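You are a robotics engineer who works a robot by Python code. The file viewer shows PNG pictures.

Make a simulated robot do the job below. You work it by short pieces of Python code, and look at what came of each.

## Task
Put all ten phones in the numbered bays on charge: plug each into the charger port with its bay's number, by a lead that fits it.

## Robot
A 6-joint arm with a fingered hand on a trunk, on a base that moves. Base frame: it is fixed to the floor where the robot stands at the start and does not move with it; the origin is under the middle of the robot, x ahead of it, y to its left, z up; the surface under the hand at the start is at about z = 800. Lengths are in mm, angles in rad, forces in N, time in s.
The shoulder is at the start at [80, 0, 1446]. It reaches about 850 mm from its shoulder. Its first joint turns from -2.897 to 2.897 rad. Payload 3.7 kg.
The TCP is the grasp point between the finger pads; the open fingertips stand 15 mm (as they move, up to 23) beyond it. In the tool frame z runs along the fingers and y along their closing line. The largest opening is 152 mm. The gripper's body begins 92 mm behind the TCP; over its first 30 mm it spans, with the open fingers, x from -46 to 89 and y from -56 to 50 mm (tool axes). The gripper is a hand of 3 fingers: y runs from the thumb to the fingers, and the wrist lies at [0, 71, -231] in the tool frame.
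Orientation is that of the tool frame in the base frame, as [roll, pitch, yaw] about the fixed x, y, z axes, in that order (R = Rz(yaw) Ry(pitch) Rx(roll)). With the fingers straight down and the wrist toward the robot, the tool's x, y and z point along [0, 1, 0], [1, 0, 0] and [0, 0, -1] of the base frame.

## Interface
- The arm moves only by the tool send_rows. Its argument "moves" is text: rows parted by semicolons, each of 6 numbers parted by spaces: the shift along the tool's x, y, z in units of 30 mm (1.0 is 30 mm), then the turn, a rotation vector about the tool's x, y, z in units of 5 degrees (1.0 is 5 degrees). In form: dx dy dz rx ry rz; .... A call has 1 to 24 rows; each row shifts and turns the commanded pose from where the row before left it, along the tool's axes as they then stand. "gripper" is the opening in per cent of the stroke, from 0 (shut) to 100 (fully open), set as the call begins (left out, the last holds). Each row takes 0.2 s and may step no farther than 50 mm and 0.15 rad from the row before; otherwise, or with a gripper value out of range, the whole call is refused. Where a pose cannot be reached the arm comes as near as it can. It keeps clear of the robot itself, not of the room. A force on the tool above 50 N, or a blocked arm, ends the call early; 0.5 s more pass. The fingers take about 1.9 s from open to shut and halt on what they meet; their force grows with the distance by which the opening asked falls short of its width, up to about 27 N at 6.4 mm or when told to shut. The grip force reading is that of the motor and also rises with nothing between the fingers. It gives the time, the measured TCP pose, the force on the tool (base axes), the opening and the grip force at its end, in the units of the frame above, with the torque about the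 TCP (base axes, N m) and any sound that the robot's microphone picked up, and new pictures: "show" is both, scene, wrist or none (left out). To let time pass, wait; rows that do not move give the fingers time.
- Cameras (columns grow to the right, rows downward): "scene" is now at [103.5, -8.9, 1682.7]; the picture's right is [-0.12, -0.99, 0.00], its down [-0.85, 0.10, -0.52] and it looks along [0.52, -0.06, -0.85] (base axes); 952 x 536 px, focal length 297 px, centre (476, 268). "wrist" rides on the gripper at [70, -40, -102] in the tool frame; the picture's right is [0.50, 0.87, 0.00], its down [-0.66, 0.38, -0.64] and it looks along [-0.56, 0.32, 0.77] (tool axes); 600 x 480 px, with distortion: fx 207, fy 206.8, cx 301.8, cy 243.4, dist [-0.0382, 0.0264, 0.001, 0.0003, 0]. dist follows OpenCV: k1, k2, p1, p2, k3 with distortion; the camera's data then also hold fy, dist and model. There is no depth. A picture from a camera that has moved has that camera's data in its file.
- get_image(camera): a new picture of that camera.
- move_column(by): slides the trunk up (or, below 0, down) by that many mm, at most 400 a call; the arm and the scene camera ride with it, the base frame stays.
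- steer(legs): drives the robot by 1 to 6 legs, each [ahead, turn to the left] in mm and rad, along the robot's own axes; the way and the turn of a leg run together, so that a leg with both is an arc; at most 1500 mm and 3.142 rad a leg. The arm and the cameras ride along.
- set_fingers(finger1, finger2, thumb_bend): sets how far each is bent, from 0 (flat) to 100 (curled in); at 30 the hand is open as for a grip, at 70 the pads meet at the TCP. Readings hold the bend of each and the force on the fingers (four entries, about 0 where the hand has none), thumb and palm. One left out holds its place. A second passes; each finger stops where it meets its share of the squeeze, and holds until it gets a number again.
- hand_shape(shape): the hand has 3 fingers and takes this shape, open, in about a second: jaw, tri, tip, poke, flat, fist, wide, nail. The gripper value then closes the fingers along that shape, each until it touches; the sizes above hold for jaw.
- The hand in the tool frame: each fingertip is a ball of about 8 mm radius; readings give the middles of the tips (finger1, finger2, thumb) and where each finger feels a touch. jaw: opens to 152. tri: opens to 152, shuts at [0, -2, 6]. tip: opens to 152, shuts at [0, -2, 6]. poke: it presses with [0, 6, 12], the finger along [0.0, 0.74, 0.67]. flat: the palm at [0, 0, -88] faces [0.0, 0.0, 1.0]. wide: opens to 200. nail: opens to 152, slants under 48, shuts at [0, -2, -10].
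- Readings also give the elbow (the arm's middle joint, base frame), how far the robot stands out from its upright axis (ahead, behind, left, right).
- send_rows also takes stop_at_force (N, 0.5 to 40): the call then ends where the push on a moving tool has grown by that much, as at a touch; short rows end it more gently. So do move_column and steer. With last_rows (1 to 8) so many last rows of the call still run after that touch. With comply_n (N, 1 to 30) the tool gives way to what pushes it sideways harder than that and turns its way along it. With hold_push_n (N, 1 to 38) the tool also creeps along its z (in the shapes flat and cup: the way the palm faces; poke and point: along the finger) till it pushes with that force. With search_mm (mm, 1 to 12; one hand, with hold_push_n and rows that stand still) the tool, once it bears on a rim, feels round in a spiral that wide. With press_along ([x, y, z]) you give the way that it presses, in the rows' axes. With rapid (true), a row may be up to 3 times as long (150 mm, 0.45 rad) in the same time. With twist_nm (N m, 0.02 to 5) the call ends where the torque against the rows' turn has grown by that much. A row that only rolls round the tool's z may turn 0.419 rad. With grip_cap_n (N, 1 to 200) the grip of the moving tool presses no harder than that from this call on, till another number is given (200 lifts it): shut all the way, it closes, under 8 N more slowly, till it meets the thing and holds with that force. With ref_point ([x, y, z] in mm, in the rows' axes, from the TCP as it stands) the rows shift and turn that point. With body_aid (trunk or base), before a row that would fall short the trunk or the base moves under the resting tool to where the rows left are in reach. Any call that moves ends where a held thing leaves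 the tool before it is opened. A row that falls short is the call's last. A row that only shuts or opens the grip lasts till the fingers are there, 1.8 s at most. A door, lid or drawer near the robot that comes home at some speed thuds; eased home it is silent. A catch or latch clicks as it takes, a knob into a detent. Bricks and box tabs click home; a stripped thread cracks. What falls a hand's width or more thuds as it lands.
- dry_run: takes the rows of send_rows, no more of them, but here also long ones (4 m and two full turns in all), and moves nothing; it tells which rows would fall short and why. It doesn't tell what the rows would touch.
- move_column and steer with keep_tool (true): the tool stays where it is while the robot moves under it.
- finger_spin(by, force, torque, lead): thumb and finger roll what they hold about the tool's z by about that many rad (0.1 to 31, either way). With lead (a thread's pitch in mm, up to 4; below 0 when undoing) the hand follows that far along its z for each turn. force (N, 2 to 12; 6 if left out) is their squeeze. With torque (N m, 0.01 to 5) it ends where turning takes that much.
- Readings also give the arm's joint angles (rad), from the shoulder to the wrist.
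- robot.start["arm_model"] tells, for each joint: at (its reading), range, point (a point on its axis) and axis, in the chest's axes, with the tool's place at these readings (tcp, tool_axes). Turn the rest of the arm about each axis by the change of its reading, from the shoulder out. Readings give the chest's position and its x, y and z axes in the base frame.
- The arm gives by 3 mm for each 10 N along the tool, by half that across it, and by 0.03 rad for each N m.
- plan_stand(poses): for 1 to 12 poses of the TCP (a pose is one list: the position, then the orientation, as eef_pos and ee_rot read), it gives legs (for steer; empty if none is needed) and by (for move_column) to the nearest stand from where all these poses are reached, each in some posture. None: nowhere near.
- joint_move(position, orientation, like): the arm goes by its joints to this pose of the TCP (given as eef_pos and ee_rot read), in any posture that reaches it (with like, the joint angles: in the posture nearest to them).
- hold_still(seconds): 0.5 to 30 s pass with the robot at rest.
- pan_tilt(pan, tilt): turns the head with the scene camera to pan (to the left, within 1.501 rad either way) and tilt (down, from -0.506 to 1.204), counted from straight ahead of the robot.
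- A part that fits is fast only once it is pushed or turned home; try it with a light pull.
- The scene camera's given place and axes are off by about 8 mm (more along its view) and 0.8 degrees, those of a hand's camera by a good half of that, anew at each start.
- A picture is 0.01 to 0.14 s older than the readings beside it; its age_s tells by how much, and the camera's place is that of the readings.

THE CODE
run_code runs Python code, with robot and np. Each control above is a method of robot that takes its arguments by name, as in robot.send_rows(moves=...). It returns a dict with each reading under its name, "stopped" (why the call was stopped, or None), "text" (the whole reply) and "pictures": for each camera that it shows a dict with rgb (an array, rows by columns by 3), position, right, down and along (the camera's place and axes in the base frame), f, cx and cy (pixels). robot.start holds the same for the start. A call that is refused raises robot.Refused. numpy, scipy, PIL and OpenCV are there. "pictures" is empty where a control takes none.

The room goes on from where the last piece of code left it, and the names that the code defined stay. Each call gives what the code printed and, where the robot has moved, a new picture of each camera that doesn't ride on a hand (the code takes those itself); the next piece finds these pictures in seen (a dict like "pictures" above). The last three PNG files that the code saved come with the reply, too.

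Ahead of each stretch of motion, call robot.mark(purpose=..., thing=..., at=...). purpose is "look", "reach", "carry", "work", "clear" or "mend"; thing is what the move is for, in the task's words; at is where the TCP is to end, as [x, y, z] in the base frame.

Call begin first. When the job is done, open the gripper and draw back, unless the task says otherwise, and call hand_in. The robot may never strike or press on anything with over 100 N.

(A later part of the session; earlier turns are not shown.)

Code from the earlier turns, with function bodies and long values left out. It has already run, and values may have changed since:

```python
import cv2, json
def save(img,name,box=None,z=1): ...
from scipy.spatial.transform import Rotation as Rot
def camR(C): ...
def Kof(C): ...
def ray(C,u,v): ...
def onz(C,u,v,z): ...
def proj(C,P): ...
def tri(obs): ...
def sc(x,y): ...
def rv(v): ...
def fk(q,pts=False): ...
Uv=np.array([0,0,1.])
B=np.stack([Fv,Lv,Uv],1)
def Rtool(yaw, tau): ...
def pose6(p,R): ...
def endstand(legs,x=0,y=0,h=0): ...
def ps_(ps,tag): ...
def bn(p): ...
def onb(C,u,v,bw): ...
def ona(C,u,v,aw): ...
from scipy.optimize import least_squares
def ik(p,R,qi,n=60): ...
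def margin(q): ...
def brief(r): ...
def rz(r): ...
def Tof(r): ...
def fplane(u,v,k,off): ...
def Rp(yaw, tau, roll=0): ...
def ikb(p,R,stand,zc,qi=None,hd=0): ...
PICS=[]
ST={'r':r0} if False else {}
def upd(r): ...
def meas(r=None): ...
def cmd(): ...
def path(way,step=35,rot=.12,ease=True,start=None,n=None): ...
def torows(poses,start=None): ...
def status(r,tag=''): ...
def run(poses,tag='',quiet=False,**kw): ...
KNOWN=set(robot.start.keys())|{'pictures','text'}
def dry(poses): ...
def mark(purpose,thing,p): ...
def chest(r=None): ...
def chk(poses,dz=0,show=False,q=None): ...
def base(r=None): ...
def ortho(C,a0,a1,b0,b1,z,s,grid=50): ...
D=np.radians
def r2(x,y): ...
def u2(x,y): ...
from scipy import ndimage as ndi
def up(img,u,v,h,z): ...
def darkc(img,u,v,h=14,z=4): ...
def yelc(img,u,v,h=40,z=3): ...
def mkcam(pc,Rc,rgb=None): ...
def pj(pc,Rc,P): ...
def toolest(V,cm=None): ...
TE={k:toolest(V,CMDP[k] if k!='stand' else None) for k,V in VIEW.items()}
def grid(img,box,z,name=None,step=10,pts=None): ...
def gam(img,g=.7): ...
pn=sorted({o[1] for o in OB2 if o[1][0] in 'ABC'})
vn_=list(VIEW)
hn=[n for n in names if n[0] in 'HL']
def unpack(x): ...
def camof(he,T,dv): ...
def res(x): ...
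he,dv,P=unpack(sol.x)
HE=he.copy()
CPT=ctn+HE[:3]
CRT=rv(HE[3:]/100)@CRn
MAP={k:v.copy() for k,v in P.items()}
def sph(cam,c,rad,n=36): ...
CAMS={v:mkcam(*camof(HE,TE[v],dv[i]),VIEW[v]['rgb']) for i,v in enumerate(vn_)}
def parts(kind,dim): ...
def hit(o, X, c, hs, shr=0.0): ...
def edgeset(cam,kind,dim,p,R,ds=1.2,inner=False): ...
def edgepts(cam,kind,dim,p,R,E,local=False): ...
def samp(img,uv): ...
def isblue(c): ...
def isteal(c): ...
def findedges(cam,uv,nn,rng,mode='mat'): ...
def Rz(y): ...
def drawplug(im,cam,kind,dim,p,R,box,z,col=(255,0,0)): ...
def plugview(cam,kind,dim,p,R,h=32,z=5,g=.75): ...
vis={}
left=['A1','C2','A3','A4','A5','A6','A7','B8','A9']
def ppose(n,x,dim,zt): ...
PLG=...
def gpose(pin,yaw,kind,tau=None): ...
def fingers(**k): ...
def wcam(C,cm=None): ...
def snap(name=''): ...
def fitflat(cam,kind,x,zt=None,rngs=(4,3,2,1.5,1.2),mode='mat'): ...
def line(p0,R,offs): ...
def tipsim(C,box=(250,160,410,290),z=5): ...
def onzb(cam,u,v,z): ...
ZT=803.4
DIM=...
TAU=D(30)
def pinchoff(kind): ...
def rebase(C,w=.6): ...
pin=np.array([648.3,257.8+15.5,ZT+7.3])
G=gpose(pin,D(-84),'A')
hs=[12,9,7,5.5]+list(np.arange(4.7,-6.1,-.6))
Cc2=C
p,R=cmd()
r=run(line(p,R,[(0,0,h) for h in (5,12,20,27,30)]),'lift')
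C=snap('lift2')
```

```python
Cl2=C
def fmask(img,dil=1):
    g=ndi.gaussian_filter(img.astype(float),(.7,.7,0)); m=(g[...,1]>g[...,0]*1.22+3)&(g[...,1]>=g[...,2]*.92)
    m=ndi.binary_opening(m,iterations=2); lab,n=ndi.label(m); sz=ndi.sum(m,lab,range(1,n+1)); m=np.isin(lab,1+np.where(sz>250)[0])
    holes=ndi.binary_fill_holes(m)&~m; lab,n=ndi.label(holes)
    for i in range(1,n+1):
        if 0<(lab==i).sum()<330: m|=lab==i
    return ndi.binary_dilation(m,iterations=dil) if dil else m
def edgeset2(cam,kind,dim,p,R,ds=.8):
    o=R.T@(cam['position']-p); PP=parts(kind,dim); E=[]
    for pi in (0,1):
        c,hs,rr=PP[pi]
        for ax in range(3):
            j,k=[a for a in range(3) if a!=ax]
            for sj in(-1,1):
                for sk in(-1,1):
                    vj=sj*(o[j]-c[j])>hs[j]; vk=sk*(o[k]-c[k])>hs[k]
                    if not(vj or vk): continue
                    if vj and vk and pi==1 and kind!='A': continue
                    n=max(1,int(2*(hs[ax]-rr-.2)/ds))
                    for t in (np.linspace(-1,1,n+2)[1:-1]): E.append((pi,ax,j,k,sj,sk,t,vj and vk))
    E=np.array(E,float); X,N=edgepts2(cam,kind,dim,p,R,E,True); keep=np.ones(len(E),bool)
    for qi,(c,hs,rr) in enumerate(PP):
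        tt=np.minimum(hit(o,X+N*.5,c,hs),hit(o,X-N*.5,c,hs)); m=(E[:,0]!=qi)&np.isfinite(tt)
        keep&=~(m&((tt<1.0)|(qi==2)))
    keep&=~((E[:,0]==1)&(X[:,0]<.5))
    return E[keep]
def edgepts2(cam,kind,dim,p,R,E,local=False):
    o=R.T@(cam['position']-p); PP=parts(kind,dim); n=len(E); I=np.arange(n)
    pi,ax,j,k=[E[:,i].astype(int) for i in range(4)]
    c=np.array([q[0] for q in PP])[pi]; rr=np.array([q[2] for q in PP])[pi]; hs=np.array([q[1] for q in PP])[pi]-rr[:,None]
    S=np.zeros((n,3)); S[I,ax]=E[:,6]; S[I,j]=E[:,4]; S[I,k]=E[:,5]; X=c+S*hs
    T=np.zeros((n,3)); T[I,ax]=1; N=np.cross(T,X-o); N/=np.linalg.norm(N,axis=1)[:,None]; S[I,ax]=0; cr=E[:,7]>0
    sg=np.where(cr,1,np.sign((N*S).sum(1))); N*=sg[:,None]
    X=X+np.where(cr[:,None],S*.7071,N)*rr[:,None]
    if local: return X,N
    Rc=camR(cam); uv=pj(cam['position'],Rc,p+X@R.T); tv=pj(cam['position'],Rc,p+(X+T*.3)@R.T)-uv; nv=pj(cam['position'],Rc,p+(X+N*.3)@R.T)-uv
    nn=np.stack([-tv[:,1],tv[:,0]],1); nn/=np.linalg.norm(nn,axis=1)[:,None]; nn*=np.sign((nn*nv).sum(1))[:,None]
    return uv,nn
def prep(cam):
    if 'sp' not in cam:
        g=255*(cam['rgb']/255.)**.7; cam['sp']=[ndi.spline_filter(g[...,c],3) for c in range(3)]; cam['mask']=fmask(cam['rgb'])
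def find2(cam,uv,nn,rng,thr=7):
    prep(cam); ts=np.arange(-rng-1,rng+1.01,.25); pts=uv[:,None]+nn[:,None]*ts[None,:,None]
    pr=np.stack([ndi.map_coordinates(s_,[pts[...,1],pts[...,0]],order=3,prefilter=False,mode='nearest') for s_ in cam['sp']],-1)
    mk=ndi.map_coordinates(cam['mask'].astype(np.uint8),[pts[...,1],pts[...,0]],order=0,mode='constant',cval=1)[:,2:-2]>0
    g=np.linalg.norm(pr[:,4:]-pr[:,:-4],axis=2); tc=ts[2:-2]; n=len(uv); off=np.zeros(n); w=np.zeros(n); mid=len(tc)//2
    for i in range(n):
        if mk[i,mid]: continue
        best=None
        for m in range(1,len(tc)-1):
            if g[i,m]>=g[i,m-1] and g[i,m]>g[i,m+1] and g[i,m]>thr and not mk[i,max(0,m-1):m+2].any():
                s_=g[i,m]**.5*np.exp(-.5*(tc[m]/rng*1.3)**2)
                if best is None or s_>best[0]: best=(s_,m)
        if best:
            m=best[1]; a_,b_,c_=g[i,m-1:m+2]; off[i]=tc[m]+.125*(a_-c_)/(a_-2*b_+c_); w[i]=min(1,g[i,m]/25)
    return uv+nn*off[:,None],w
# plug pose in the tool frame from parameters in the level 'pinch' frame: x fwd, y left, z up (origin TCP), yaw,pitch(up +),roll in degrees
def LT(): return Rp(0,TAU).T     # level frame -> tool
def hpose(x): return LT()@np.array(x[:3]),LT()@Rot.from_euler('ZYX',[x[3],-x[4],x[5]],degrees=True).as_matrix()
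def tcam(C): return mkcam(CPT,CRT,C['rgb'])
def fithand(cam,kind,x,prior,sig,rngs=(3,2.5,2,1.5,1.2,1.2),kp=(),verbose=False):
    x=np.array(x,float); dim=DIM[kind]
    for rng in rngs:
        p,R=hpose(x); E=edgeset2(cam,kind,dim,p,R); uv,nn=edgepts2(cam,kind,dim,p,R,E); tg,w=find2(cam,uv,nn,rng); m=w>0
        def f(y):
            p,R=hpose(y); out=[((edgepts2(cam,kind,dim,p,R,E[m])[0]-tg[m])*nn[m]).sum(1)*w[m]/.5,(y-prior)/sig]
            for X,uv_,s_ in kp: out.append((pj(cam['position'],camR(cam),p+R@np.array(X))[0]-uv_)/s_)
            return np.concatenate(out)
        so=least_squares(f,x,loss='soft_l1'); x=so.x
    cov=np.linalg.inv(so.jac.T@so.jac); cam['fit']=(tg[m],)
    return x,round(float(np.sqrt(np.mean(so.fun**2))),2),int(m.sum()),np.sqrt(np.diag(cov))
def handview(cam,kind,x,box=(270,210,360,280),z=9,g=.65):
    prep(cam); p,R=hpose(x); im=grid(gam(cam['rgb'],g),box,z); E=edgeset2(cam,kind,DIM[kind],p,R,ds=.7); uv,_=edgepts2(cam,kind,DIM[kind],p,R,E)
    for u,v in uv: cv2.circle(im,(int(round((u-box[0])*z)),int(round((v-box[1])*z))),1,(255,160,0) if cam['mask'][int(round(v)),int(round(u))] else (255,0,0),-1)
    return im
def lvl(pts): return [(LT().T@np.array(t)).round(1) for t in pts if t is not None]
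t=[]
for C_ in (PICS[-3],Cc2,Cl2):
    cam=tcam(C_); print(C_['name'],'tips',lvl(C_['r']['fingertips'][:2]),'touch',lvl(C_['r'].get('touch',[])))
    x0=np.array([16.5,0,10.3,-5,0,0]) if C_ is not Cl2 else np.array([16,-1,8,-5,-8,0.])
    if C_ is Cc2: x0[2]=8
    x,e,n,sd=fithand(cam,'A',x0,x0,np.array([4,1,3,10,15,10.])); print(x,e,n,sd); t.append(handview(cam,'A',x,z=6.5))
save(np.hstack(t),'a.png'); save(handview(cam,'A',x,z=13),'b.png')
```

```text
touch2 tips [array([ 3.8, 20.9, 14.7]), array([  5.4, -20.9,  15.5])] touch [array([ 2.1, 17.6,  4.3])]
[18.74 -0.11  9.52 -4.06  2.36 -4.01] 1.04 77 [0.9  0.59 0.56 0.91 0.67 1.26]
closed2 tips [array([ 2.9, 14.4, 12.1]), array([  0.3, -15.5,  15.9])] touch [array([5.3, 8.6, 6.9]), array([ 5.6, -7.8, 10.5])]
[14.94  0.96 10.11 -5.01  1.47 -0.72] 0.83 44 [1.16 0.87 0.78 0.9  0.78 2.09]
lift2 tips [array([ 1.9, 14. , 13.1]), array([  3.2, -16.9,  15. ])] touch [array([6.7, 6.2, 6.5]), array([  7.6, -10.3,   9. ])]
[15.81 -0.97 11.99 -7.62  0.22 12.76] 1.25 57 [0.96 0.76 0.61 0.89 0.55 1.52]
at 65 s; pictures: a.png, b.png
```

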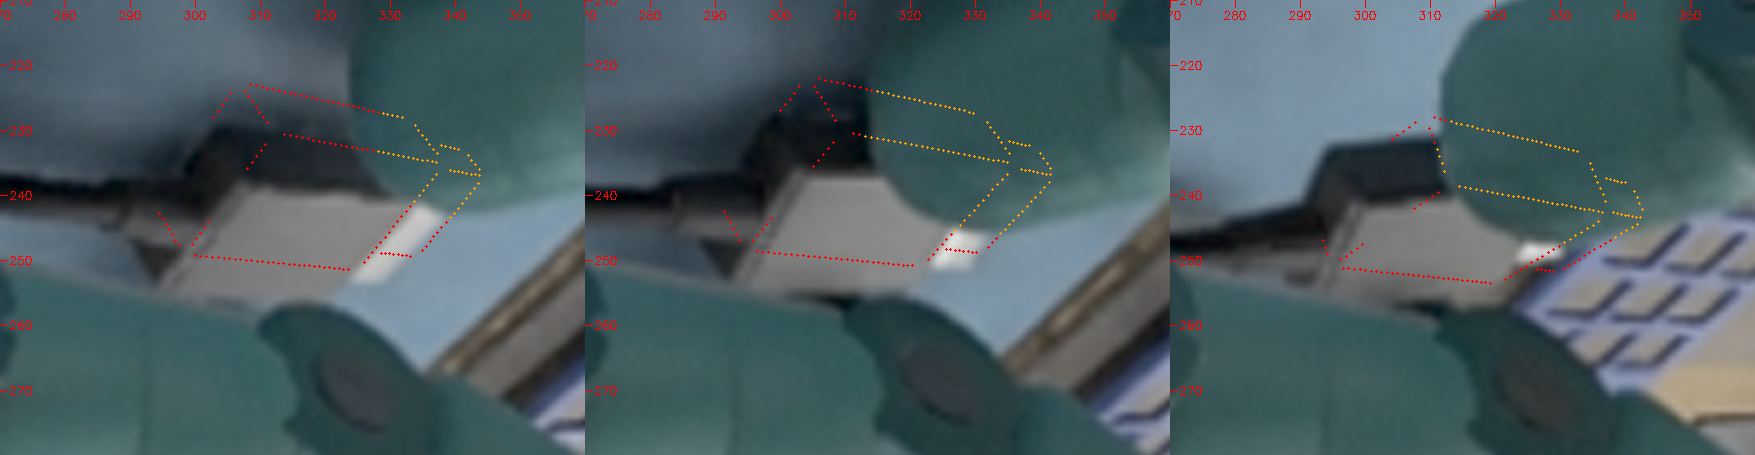

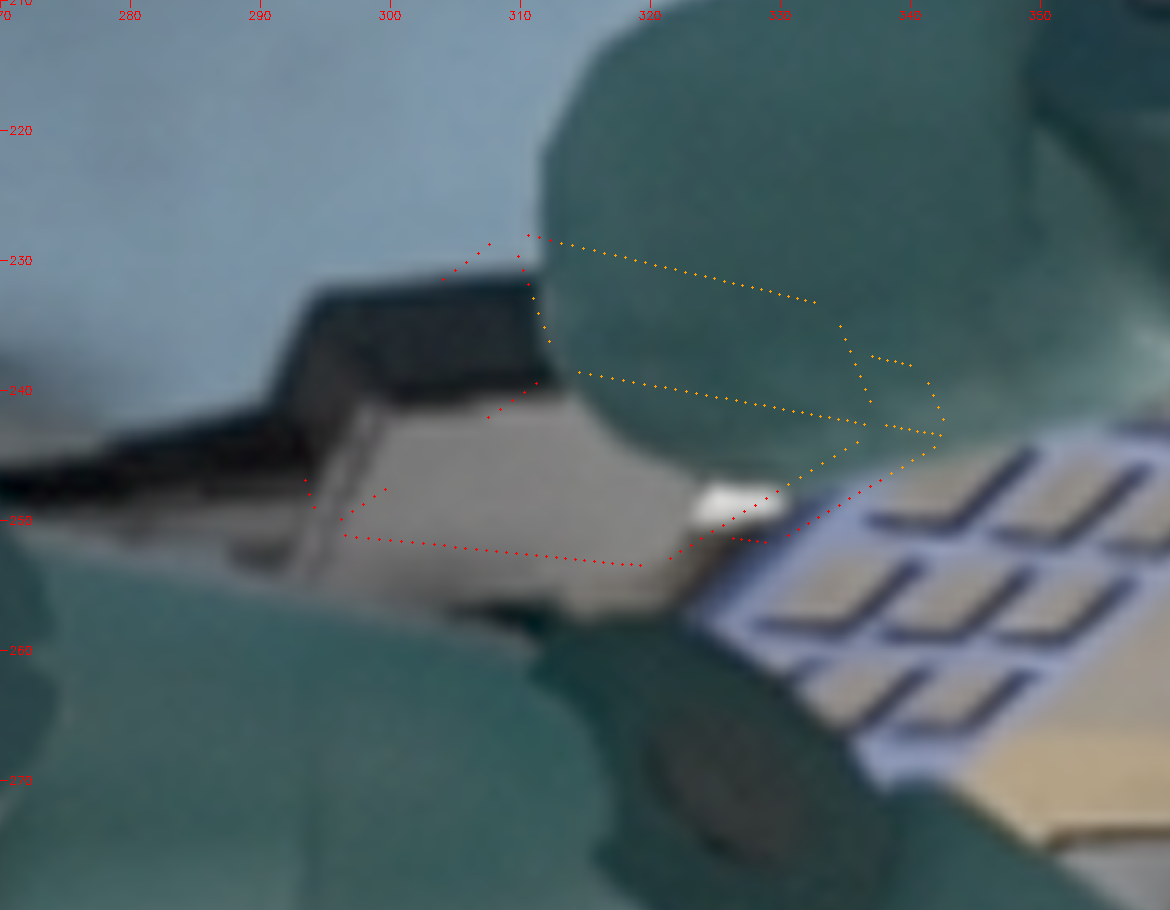

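```python
def KP(kind):
    L,Wd,H,l,w,h=DIM[kind]; e=.35
    return dict(brn=(-L+e,Wd/2-e,-H/2+e),trn=(-L+e,Wd/2-e,H/2-e),trf=(-L+e,-Wd/2+e,H/2-e),tff=(-e,-Wd/2+e,H/2-e),tfn=(-e,Wd/2-e,H/2-e),tipf=(l-.2,-w/2+.2,h/2-.1),tipn=(l-.2,w/2-.2,h/2-.1),tipc=(l,0,0),bfn=(-e,Wd/2-e,-H/2+e))
def seedfit(kind,pts,prior,sig):
    K=KP(kind)
    f=lambda y: np.concatenate([(pj(CPT,CRT,hpose(y)[0]+hpose(y)[1]@np.array(K[k]))[0]-uv)/.7 for k,uv in pts.items()]+[(y-prior)/sig])
    so=least_squares(f,prior); return so.x,np.sqrt(np.mean(so.fun**2))
t=[]
for C_,pts,pr,sg in ((PICS[-3],dict(brn=(303.1,229.2),trn=(306.9,238.5),tff=(322.6,255.7),tipf=(328.2,253.5)),[18,0,11.5,-5,0,0],[5,2,3,8,.5,.5]),
                  (Cc2,dict(brn=(298.8,227.5),trn=(303,236.5),tff=(320,254.5),tipf=(326.5,251.5)),[18,-.3,9,-5,0,0],[5,1,3,8,3,8]),
                  (Cl2,dict(brn=(294.4,232.3),trn=(298.5,241.4),tff=(320.5,257),tipf=(329,250.5)),[18,-1.5,9,-5,-8,0],[5,1,3,8,15,10])):
    pr=np.array(pr,float); sg=np.array(sg,float); x0,e0=seedfit('A',pts,pr,sg); cam=tcam(C_)
    x,e,n,sd=fithand(cam,'A',x0,pr,sg,rngs=(1.5,1.2,1.2,1.2)); print(x0,round(e0,2),x,e,n,sd); t.append(handview(cam,'A',x,box=(280,220,345,270),z=9))
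save(np.hstack(t),'a.png')
```

```text
[14.62 -1.78 12.06 -3.64  0.03 -0.03] 1.19 [12.43 -0.96 13.03 -6.97 -2.1   1.75] 1.02 126 [0.76 0.56 0.45 0.5  0.4  0.59]
[12.2  -1.02 11.2  -2.5  -0.48 -2.29] 1.05 [ 9.7   1.04 12.95 -2.92 -2.04 -0.3 ] 0.73 77 [0.89 0.69 0.56 0.58 0.49 0.78]
[12.38 -1.75 11.49  5.04 -0.65 -4.88] 1.1 [ 9.58  1.84 13.32  6.23 -1.53  1.82] 0.88 68 [0.92 0.71 0.59 0.79 0.78 0.92]
at 65 s; pictures: a.png
```

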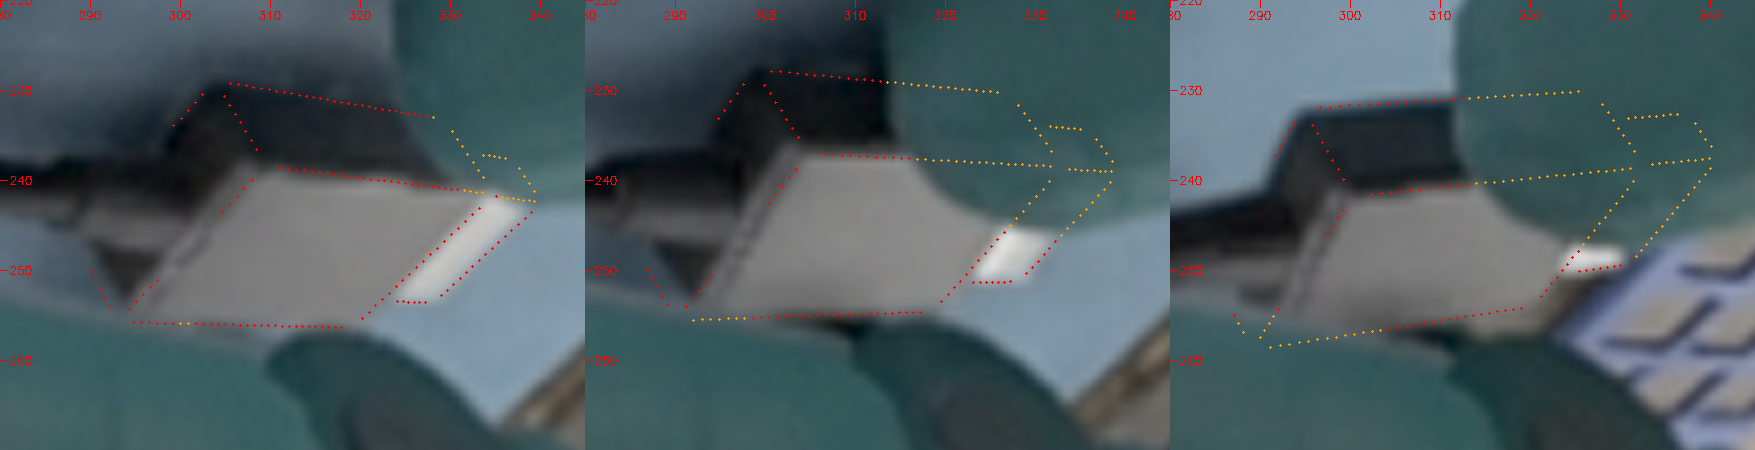

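```python
rebase(Cl2,.5)
p,R=cmd(); mark('mend','charger plug of a black lead',[p[0]-2,p[1],797])
pd=np.array([p[0]-2,p[1],797.]); r=run(line(pd,R,[(1,0,20),(0,0,12),(0,0,6),(0,0,3),(0,0,1.5),(0,0,.5)]),'set down')
ps=line(pd,R,[(0,0,.5),(0,.5,1.5),(0,2,8),(0,4,18),(0,6,28),(0,7,34),(0,7,36)])
r=run(ps,'release',gripper=17); brief(r)
r=fingers(thumb_bend=100); r=upd(robot.hold_still(seconds=0.5)); print(rz(r))
C=snap('regrip'); rebase(C,.4); cam=wcam(C); x,e,a_,b_=fitflat(cam,'A',[647,259,D(-84)]); print(x[:2],np.degrees(x[2]),e,a_,b_)
save(plugview(cam,'A',DIM['A'],*ppose(0,x,DIM['A'],ZT),h=60,z=7),'a.png')
```

```text
{'touch': [[6.1, 9.4, -2.7], [-9.9, 10.9, -4.3], None], "joints allow a turn about the tool's z of": [1.396, -0.524]}
set down t 66.7 stop None p [646.13 273.47 798.9 ] err [-0.5  -1.63  1.4 ] rerr [-0.    0.03 -0.01] F [ 0.43  0.55 -0.2 ] ff [11.6, 11.6, 0.1, 0.1, 0.0, 0.1] zc 1445.7
{"joints allow a turn about the tool's z of": [1.396, -1.222]}
release t 69.6 stop None p [646.71 280.6  833.6 ] err [ 0.08 -1.5   0.6 ] rerr [-0.22 -0.1  -0.18] F [ 0.22 -0.04  0.7 ] ff [0.0, 0.1, 0.1, 0.0, 0.0, 0.0] zc 1445.7
{'stopped': None, 't': 69.6, 'bend': [69.0, 69.0, 55.0], 'fingertips': [[19.0, 11.4, -10.4], [-19.0, 10.9, -9.3], [-0.3, -21.7, -8.6]], 'finger forces': [0.0, 0.1, 0.1, 0.0, 0.0, 0.0], 'gripper_width': 28.4, 'finger_force': 0.0, 'shape': 'nail'}
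fingers None [69.0, 69.0, 97.0] [(22.2, -10.4), (21.9, -9.3), (-26.5, -37.3)] [0.0, 0.0, 0.1, 0.1, 0.0, 0.0]
[(22.2, -10.4), (21.9, -9.3), (-29.8, -39.5)]
[646.31 258.95] -86.76649404319953 0.34 2 61
at 71 s; pictures: scene, a.png
```

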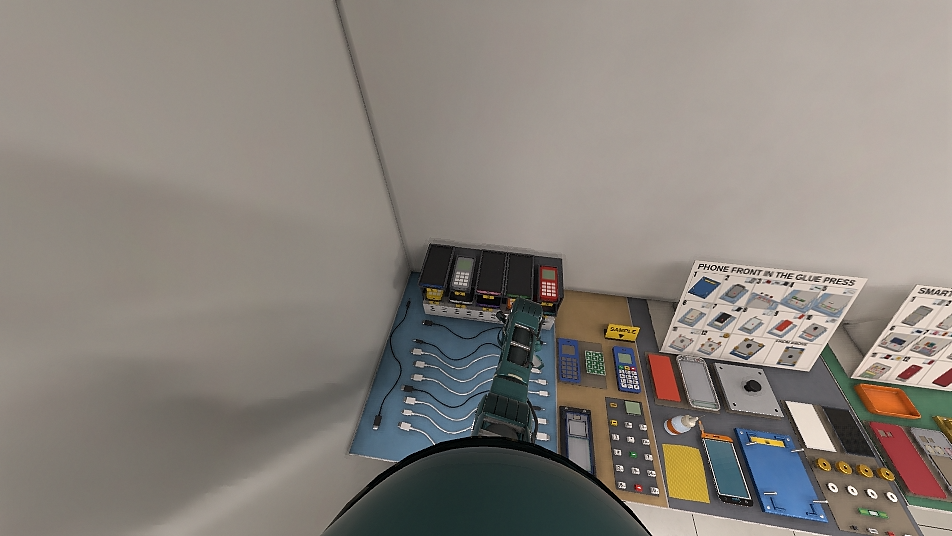

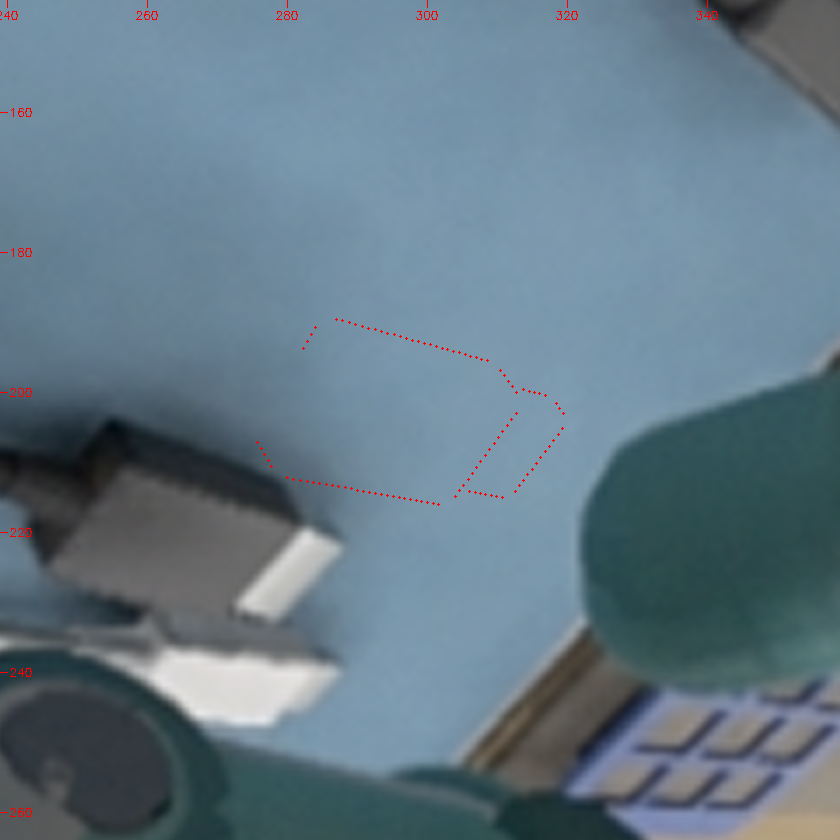

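```python
def seedflat(cam,kind,uv_rear,uv_front):
    z=ZT+DIM[kind][2]; a=onzb(cam,*uv_rear,z); b=onzb(cam,*uv_front,z); d=b-a; y=np.arctan2(d[1],d[0]); c=(a+b)/2
    return np.r_[c[:2]+DIM[kind][0]/2*np.array([np.cos(y),np.sin(y)]),y]
def fitflat2(cam,kind,x,rngs=(2.5,2,1.5,1.2,1.2),zt=None):
    zt=ZT if zt is None else zt; dim=DIM[kind]; x=np.array(x,float); x0=x.copy()
    for rng in rngs:
        p,R=ppose(0,x,dim,zt); E=edgeset2(cam,kind,dim,p,R); uv,nn=edgepts2(cam,kind,dim,p,R,E); tg,w=find2(cam,uv,nn,rng); m=w>0
        f=lambda y: np.r_[((edgepts2(cam,kind,dim,*ppose(0,y,dim,zt),E[m])[0]-tg[m])*nn[m]).sum(1)*w[m]/.5,(y-x0)/[5,5,.2]]
        so=least_squares(f,x,loss='soft_l1',x_scale=[1,1,.05]); x=so.x
    return x,round(float(np.sqrt(np.mean(so.fun**2))),2),int(m.sum()),len(m)
def view2(cam,kind,p,R,h=32,z=7,g=.7):
    prep(cam); u,v=pj(cam['position'],camR(cam),p-R[:,0]*7)[0]; box=(int(u)-h,int(v)-h,int(u)+h,int(v)+h)
    im=grid(gam(cam['rgb'],g),box,z,step=10 if h<50 else 20); E=edgeset2(cam,kind,DIM[kind],p,R,ds=.8); uv,_=edgepts2(cam,kind,DIM[kind],p,R,E)
    for u,v in uv: cv2.circle(im,(int(round((u-box[0])*z)),int(round((v-box[1])*z))),1,(255,0,0),-1)
    return im
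x0=seedflat(cam,'A',(251,217.5),(277.5,225.5)); x,e,a_,b_=fitflat2(cam,'A',x0); print(x0,x[:2],np.degrees(x[2]),e,a_,b_); xa=x
x7,e,a_,b_=fitflat2(cam,'C',PLG['C7']); print(x7[:2],np.degrees(x7[2]),e,a_,b_)
save(np.hstack([view2(cam,'A',*ppose(0,xa,DIM['A'],ZT),z=9),view2(cam,'C',*ppose(0,x7,DIM['C'],ZT),z=9)]),'a.png'); save(gam(C['rgb']),'b.png',None,2)
```

```text
[626.07 275.31  -1.69] [625.21 275.36] -96.95959166669158 0.97 160 167
[606.3  258.15] -91.29071870235553 0.71 104 112
at 71 s; pictures: a.png, b.png
```

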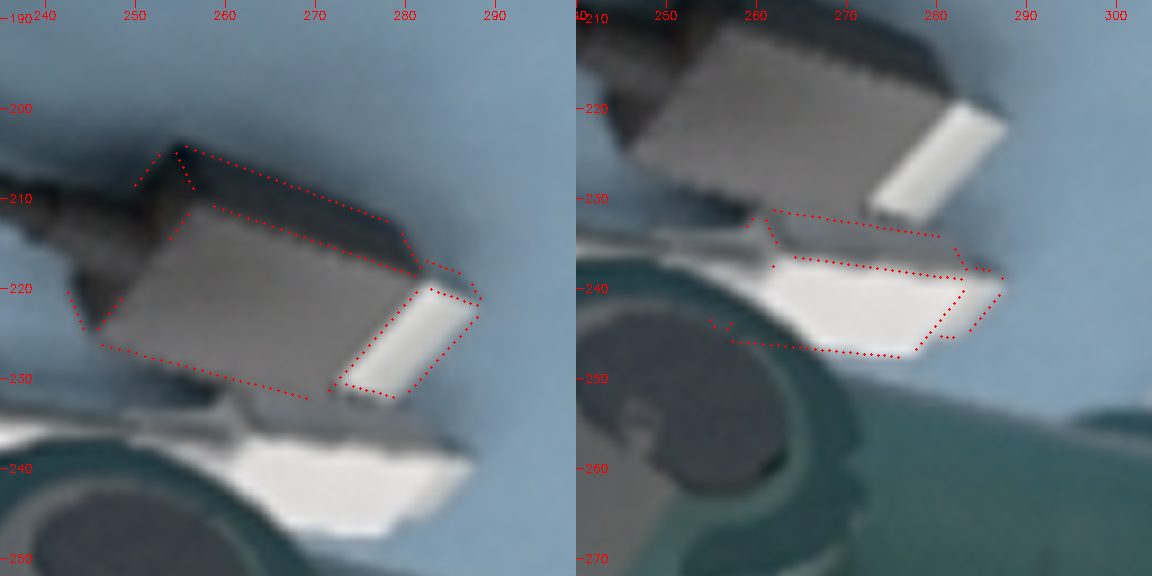

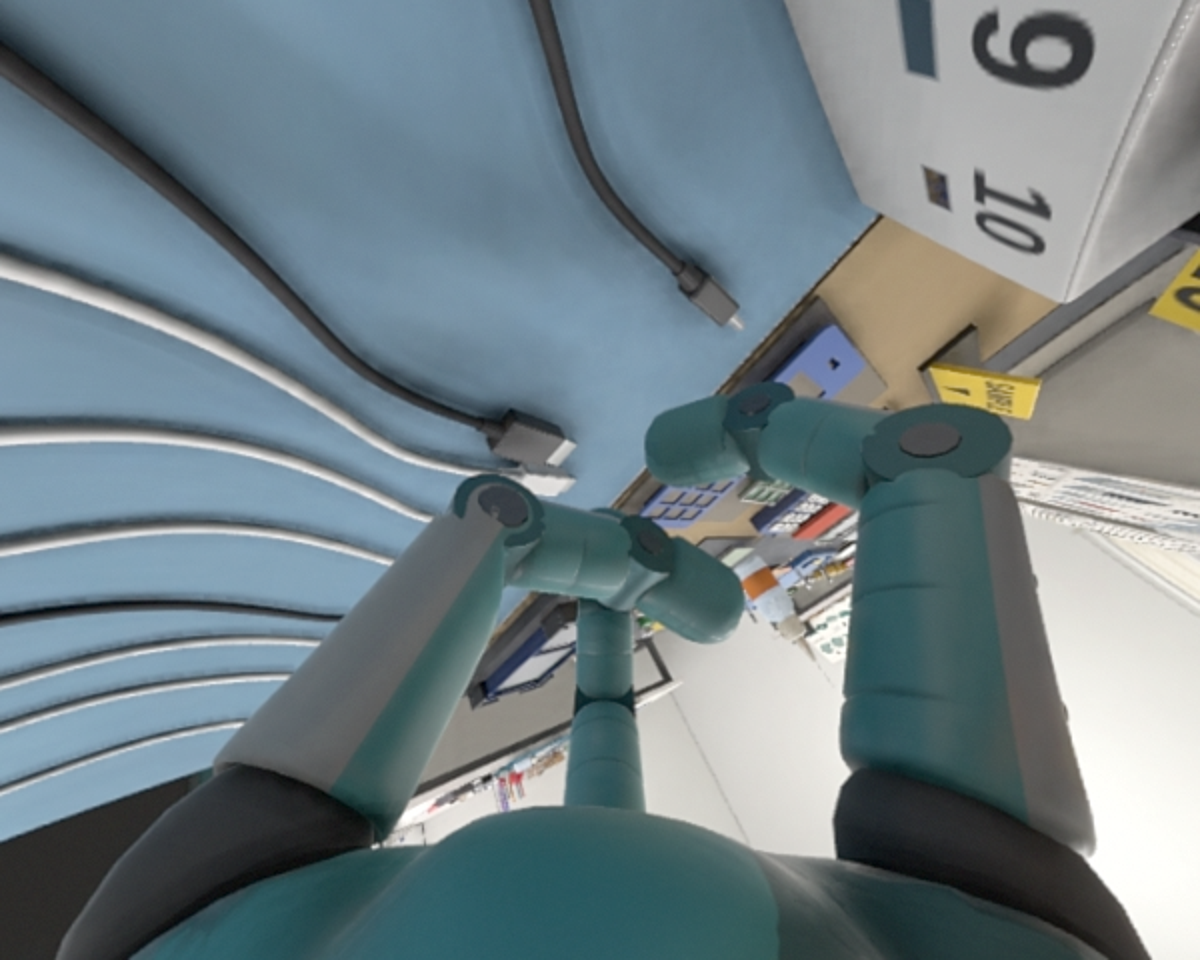

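```python
ZTOUCH=795.6
FWD={'A':23.3,'C':21.3,'B':18.6}
def gp(x,kind,dyaw=0,lat=0,fwd=None,tau=None):
    y=x[2]+dyaw; f=np.array([np.cos(x[2]),np.sin(x[2]),0]); l=np.array([-f[1],f[0],0]); f2=np.array([np.cos(y),np.sin(y),0])
    fw=FWD[kind] if fwd is None else fwd
    con=np.array([x[0],x[1],ZTOUCH])-f*(fw-7)+l*lat
    return con-7*f2,Rp(y,TAU if tau is None else tau)
def press(n,rows,dirw,**kw):
    p,R=cmd(); r=upd(robot.send_rows(moves=';'.join(['0 0 0 0 0 0']*rows),hold_push_n=n,press_along=[float(v) for v in R.T@np.array(dirw,float)],**kw))
    ex_={k:r[k] for k in r if k not in KNOWN and not k.startswith('joints')}; print('press',r['stopped'],ex_,'p',meas()[0],'F',B.T@np.array(r['contact_force']),r['finger forces'][:2]); return r
G=gp(xa,'A',dyaw=D(2),lat=2.5); print(G[0])
mark('reach','charger plug of a black lead',G[0])
ps=path([(G[0]+[0,0,14],G[1])],step=16)+line(*G,[(0,0,9),(0,0,5),(0,0,3)]); print(chk(ps)[:2]); r=run(ps,'near')
r=press(4,7,[0,0,-1]); print(r['text'])
C=snap('touch3'); save(tipsim(C,(220,170,420,320),5),'a.png')
```

```text
[630.27 298.21 795.6 ]
(np.float64(0.529), np.float64(0.0))
{"joints allow a turn about the tool's z of": [1.222, -0.698]}
near t 73.2 stop None p [631.79 298.58 798.3 ] err [ 1.52  0.36 -0.3 ] rerr [-0.2  -0.33  0.08] F [ 0.5  -0.01  0.1 ] ff [0.1, 0.0, 0.0, 0.1, 0.0, 0.0] zc 1445.7
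press None {'mean force': [-0.37, -0.05, 3.13]} p [631.24 299.01 797.9 ] F [-0.34 -0.12  3.  ] [0.1, 0.0]
t: 75.1
eef_pos: [622.6, -316.6, 797.9]
ee_rot: [2.616, -0.003, -0.998]
contact_force: [-0.3, 0.2, 3.0]
mean force: [-0.37, -0.05, 3.13]
torque: [0.08, 0.05, -0.02]
gripper_width: 25.9
finger_force: 0.0
shape: fingers
bend: [69.0, 69.0, 100.0]
finger forces: [0.1, 0.0, 0.1, 0.0, 0.0, 0.0]
fingertips: [[19.0, 11.4, -10.4], [-19.0, 10.9, -9.3], [0.3, 29.6, -40.9]]
joint angles: [0.14, 0.346, 0.0, 0.948, 0.176, -1.302, 1.487]
elbow: [544.6, -79.2, 1137.7]
joints allow a turn about the tool's z of: [1.222, -0.698]
trunk travel left (down, up): [-807.0, 33.0]
robot x, y, heading: [417.9, 112.0, -0.89]
stands out: [567.0, 268.0, 304.0, 304.0]
chest position: [417.6, 111.6, 1445.7]
chest axes: [[0.6262, -0.7796, 0.0003], [0.7796, 0.6262, 0.0], [-0.0002, 0.0003, 1.0]]
head pan, tilt: [0.098, 0.902]
at 75 s; pictures: scene, a.png
```

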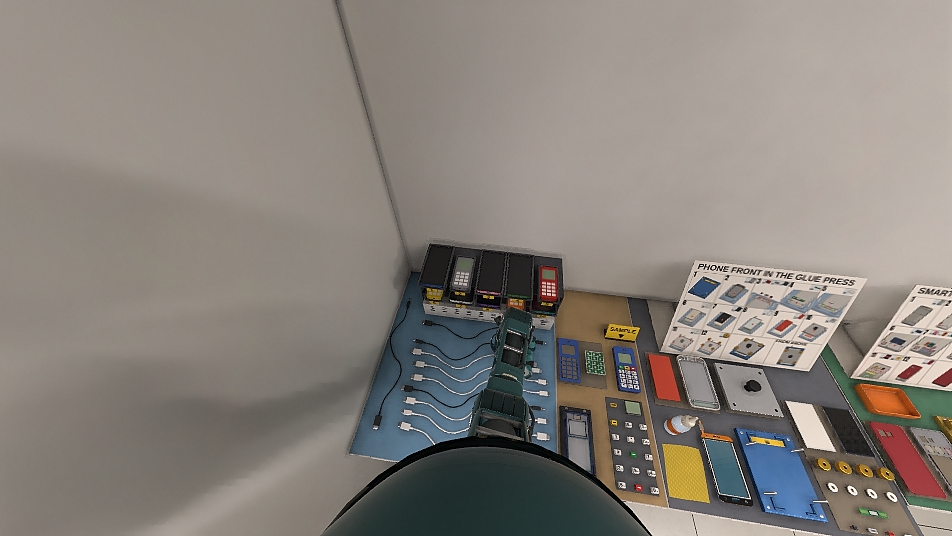

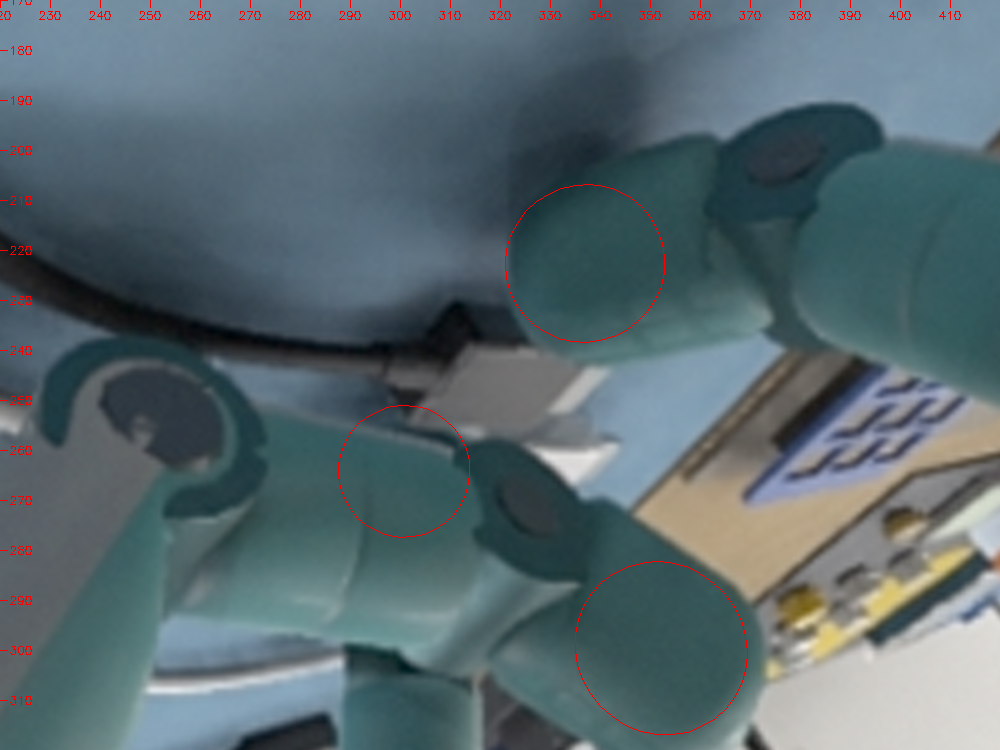

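```python
C=PICS[-1]; p,R=toolest(C); ST['cmd']=(B@(p-[0,0,2.]),ST['cmd'][1]); p,R=cmd()
mark('mend','white lead beside the black plug',p+[-7,0,0])
r=run(line(p,R,[(-2,0,0),(-4.5,0,0),(-7,0,0),(-7,0,3),(-6,0,7),(-2.5,0,8),(-1,0,6),(-1,0,4)]),'slide')
mark('reach','charger plug of a black lead',p+[-1,0,0])
r=press(4,7,[0,0,-1]); print(r['torque'])
C=snap('touch4'); save(tipsim(C,(220,170,420,320),5),'a.png')
```

```text
{"joints allow a turn about the tool's z of": [1.222, -0.698]}
slide t 77.2 stop None p [630.57 298.64 799.8 ] err [ 0.6  -0.38  0.44] rerr [-0.14 -0.28  0.14] F [-0.01 -0.5   0.8 ] ff [0.1, 0.0, 0.0, 0.0, 0.1, 0.0] zc 1445.7
press None {'mean force': [-0.32, -0.14, 2.6], 'touch': [None, [-15.7, 4.1, -1.7], None]} p [631.49 298.18 795.9 ] F [-1.13 -0.64  4.1 ] [0.1, 4.0]
[0.04, 0.01, 0.02]
at 79 s; pictures: scene, a.png
```

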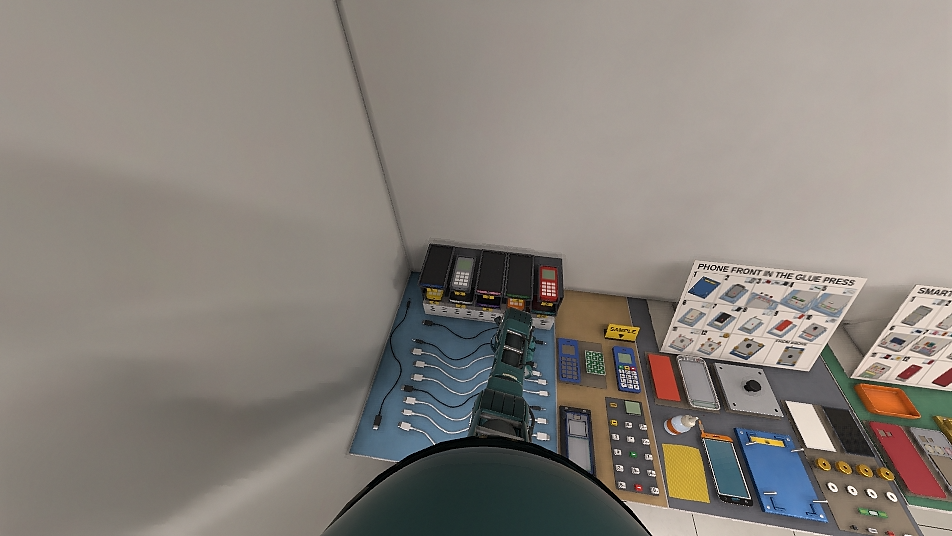

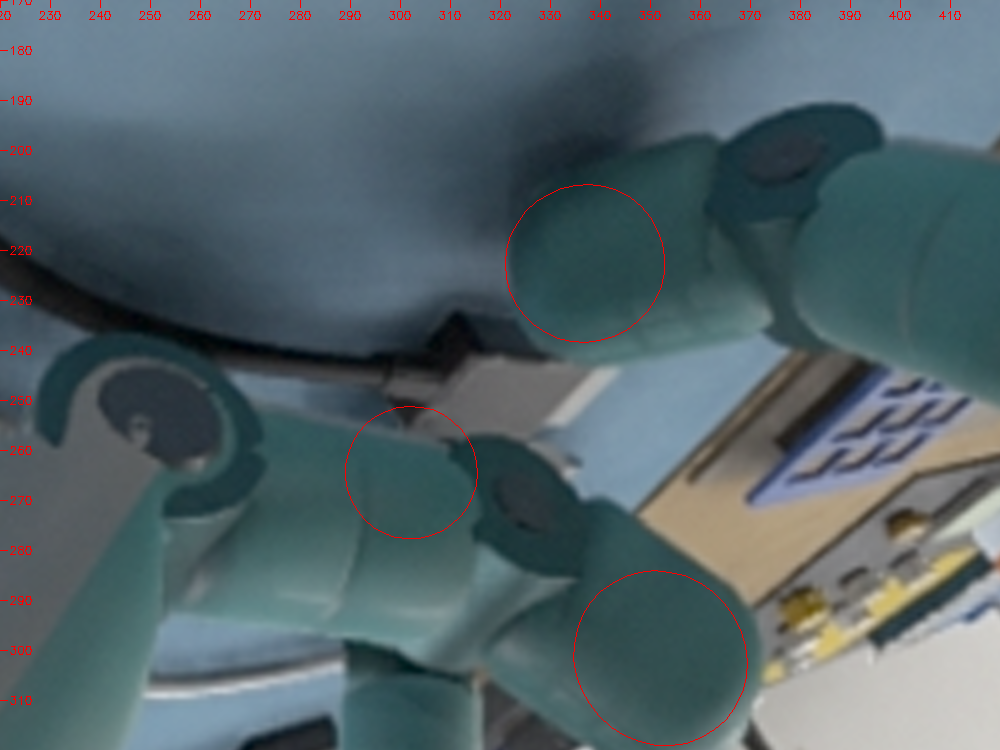

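```python
C4=C
p,R=toolest(C); ST['cmd']=(B@(p-[0,0,2.5]),ST['cmd'][1])
r=fingers(finger1=100,finger2=100); print(lvl(r['fingertips'][:2]),lvl(r.get('touch',[])),r['contact_force'],meas()[0])
Cc3=snap('closed3')
p,R=cmd(); mark('carry','charger plug of a black lead',p+[0,0,38])
r=run(line(p,R,[(0,0,h) for h in (5,13,23,32,38)]),'lift'); print(lvl(r['fingertips'][:2]),lvl(r.get('touch',[])))
Cl3=snap('lift3'); save(np.hstack([grid(gam(c['rgb'],.65),(280,220,355,275),8) for c in (C4,Cc3,Cl3)]),'a.png')
```

```text
fingers None [72.0, 71.0, 100.0] [(16.0, -11.9), (18.8, -9.2), (-30.1, -41.9)] [13.1, 20.2, 0.0, 0.0, 0.1, 0.0]
[array([ 1.4, 13.5, 14.6]), array([  3.4, -16.4,  12.6])] [array([5.2, 7.8, 9.6]), array([  5.2, -10.8,   5.1])] [-2.1, 0.3, 7.2] [632.16 297.41 796.1 ]
{'touch': [[7.3, 9.4, -4.8], [-9.0, 10.5, -2.1], None], "joints allow a turn about the tool's z of": [1.222, -1.047]}
lift t 81.4 stop None p [631.22 298.01 833.2 ] err [ 0.41 -0.92  1.5 ] rerr [-0.19 -0.16  0.02] F [-0.2 -0.1 -0.2] ff [12.4, 12.6, 0.1, 0.0, 0.0, 0.1] zc 1446.5
[array([ 1.4, 13.5, 14.6]), array([  3.4, -16.4,  12.6])] [array([5.7, 7.3, 8.9]), array([ 8. , -9. ,  7.1])]
at 81 s; pictures: scene, a.png
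```

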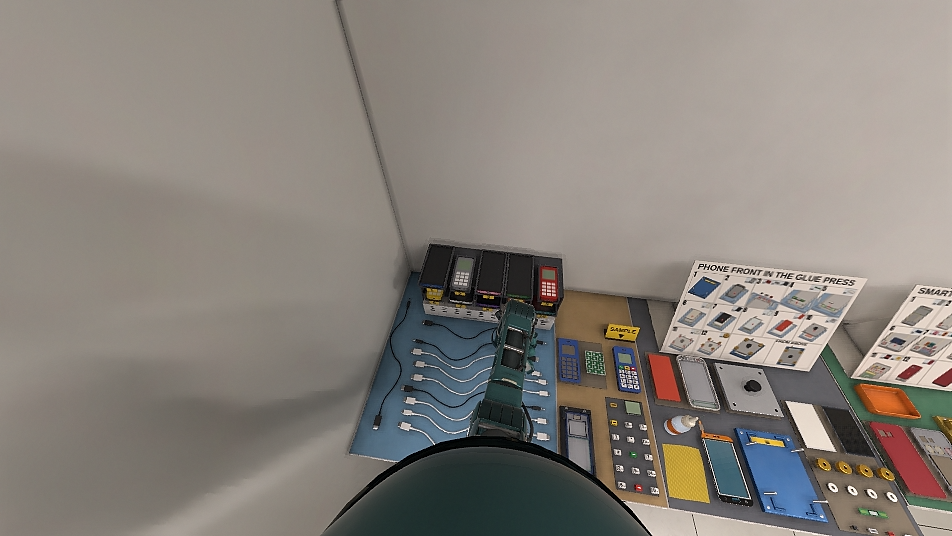

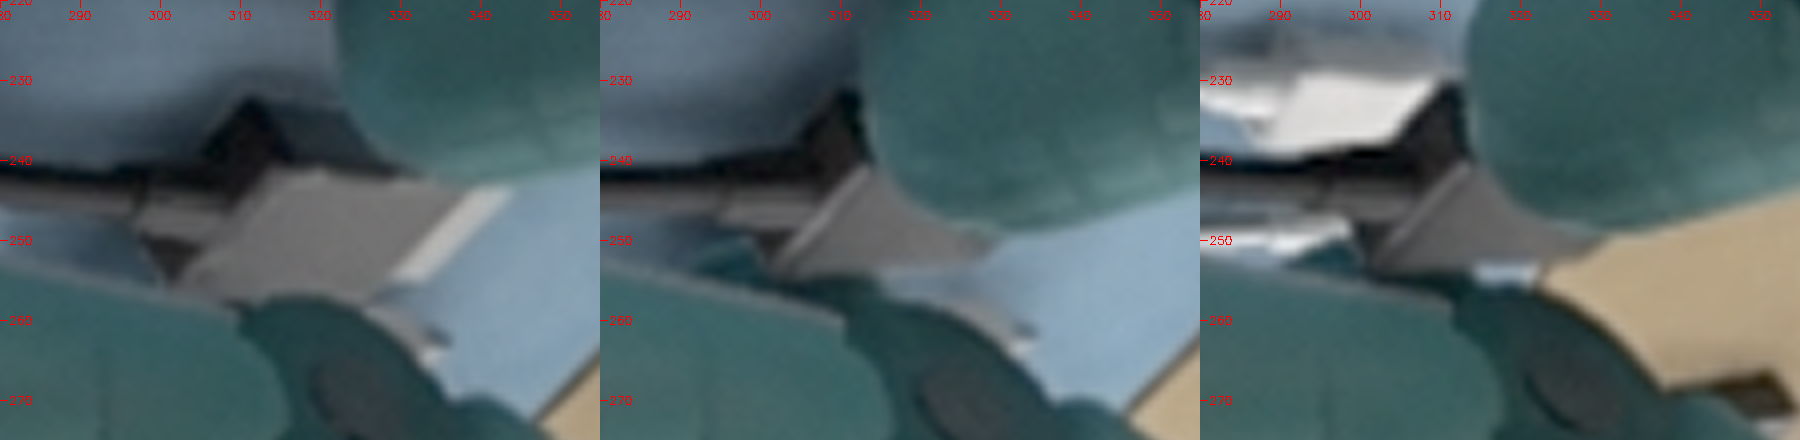

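```python
from scipy.sparse import lil_matrix
byname={c['name']:c for c in PICS}
BV={v:dict(rgb=CAMS[v]['rgb'],T=TE[v]) for v in vn_}
for n in ('aboveA8','touchA8','liftA8','nail20t','nearA8','touch2','regrip','touch3','touch4','lift3'):
    BV[n]=dict(rgb=byname[n]['rgb'],T=toolest(byname[n]))
VN=list(BV); PV=[(n,v) for n in pn for v in vis[n] if n not in('B10',)]
PV+=[('A8','aboveA8'),('A8','touchA8'),('A8b','nail20t'),('A8b','nearA8'),('A8b','touch2'),('A8c','regrip'),('A8c','touch3')]+[('B9',v) for v in('aboveA8','touchA8','liftA8','nail20t','nearA8','regrip','touch3','touch4','lift3')]+[('C7',v) for v in('aboveA8','nail20t','regrip')]+[('C6','nail20t'),('C5','nail20t')]
PG={n:np.array(v) for n,v in PLG.items() if n!='B10'}; PG['A8b']=np.array([648.5,258,D(-89)]); PG['A8c']=xa.copy(); PG['B9']=np.array([696.5,248,D(-91)])
for n in PG:
    if n not in('A8b','A8c','B9'): PG[n][2]=D(89.3) if n in left else D(-90.7)
GN=list(PG); DV={v:np.zeros(6) for v in VN}
for i,v in enumerate(vn_): DV[v]=dv[i].copy()
RK=np.array([747.15,426.77,836.94,38.85,D(-.75),12.6,5.0]); HP={n:MAP[n].copy() for n in hn}
def portc(i,RK): s=(5.5-i)*RK[3]; return np.array([RK[0]-s*np.sin(RK[4]),RK[1]+s*np.cos(RK[4]),RK[2]])
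def rectpts(c,yaw,w,h,n=(7,3)):
    e=np.array([-np.sin(yaw),np.cos(yaw),0]); X=[];T=[];N=[]
    for s in(-1,1):
        for t in np.linspace(-.72,.72,n[0]): X.append(c+e*t*w/2+Uv*s*h/2);T.append(e);N.append(Uv*s)
        for t in np.linspace(-.4,.4,n[1]): X.append(c+e*s*w/2+Uv*t*h/2);T.append(Uv);N.append(e*s)
    return np.array(X),np.array(T),np.array(N)
def rectuv(cam,X,T,N):
    Rc=camR(cam); uv=pj(cam['position'],Rc,X); tv=pj(cam['position'],Rc,X+.3*T)-uv; nv=pj(cam['position'],Rc,X+.3*N)-uv
    nn=np.stack([-tv[:,1],tv[:,0]],1); nn/=np.linalg.norm(nn,axis=1)[:,None]; nn*=np.sign((nn*nv).sum(1))[:,None]; return uv,nn
def bcam(v,he,d):
    c=mkcam(*camof(he,BV[v]['T'],d),BV[v]['rgb'])
    if 'sp' not in BV[v]: prep(c); BV[v]['sp']=c['sp']; BV[v]['mask']=c['mask']
    c['sp']=BV[v]['sp']; c['mask']=BV[v]['mask']; return c
ims=[]
for v in ('aboveA8','touchA8','nearA8','touch2','regrip','touch4'):
    cam=bcam(v,HE,DV[v])
    for i in (9,10):
        X,T,N=rectpts(portc(i,RK),RK[4],RK[5],RK[6]); uv,_=rectuv(cam,X,T,N); u,w=uv.mean(0); box=(int(u)-30,int(w)-30,int(u)+30,int(w)+30); im=grid(cam['rgb'],box,4.5,step=20)
        for a_,b_ in uv: cv2.circle(im,(int((a_-box[0])*4.5),int((b_-box[1])*4.5)),1,(255,0,0),-1)
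        ims.append(im)
save(np.vstack([np.hstack(ims[0::2]),np.hstack(ims[1::2])]),'a.png')
```

```text
at 81 s; pictures: a.png
```

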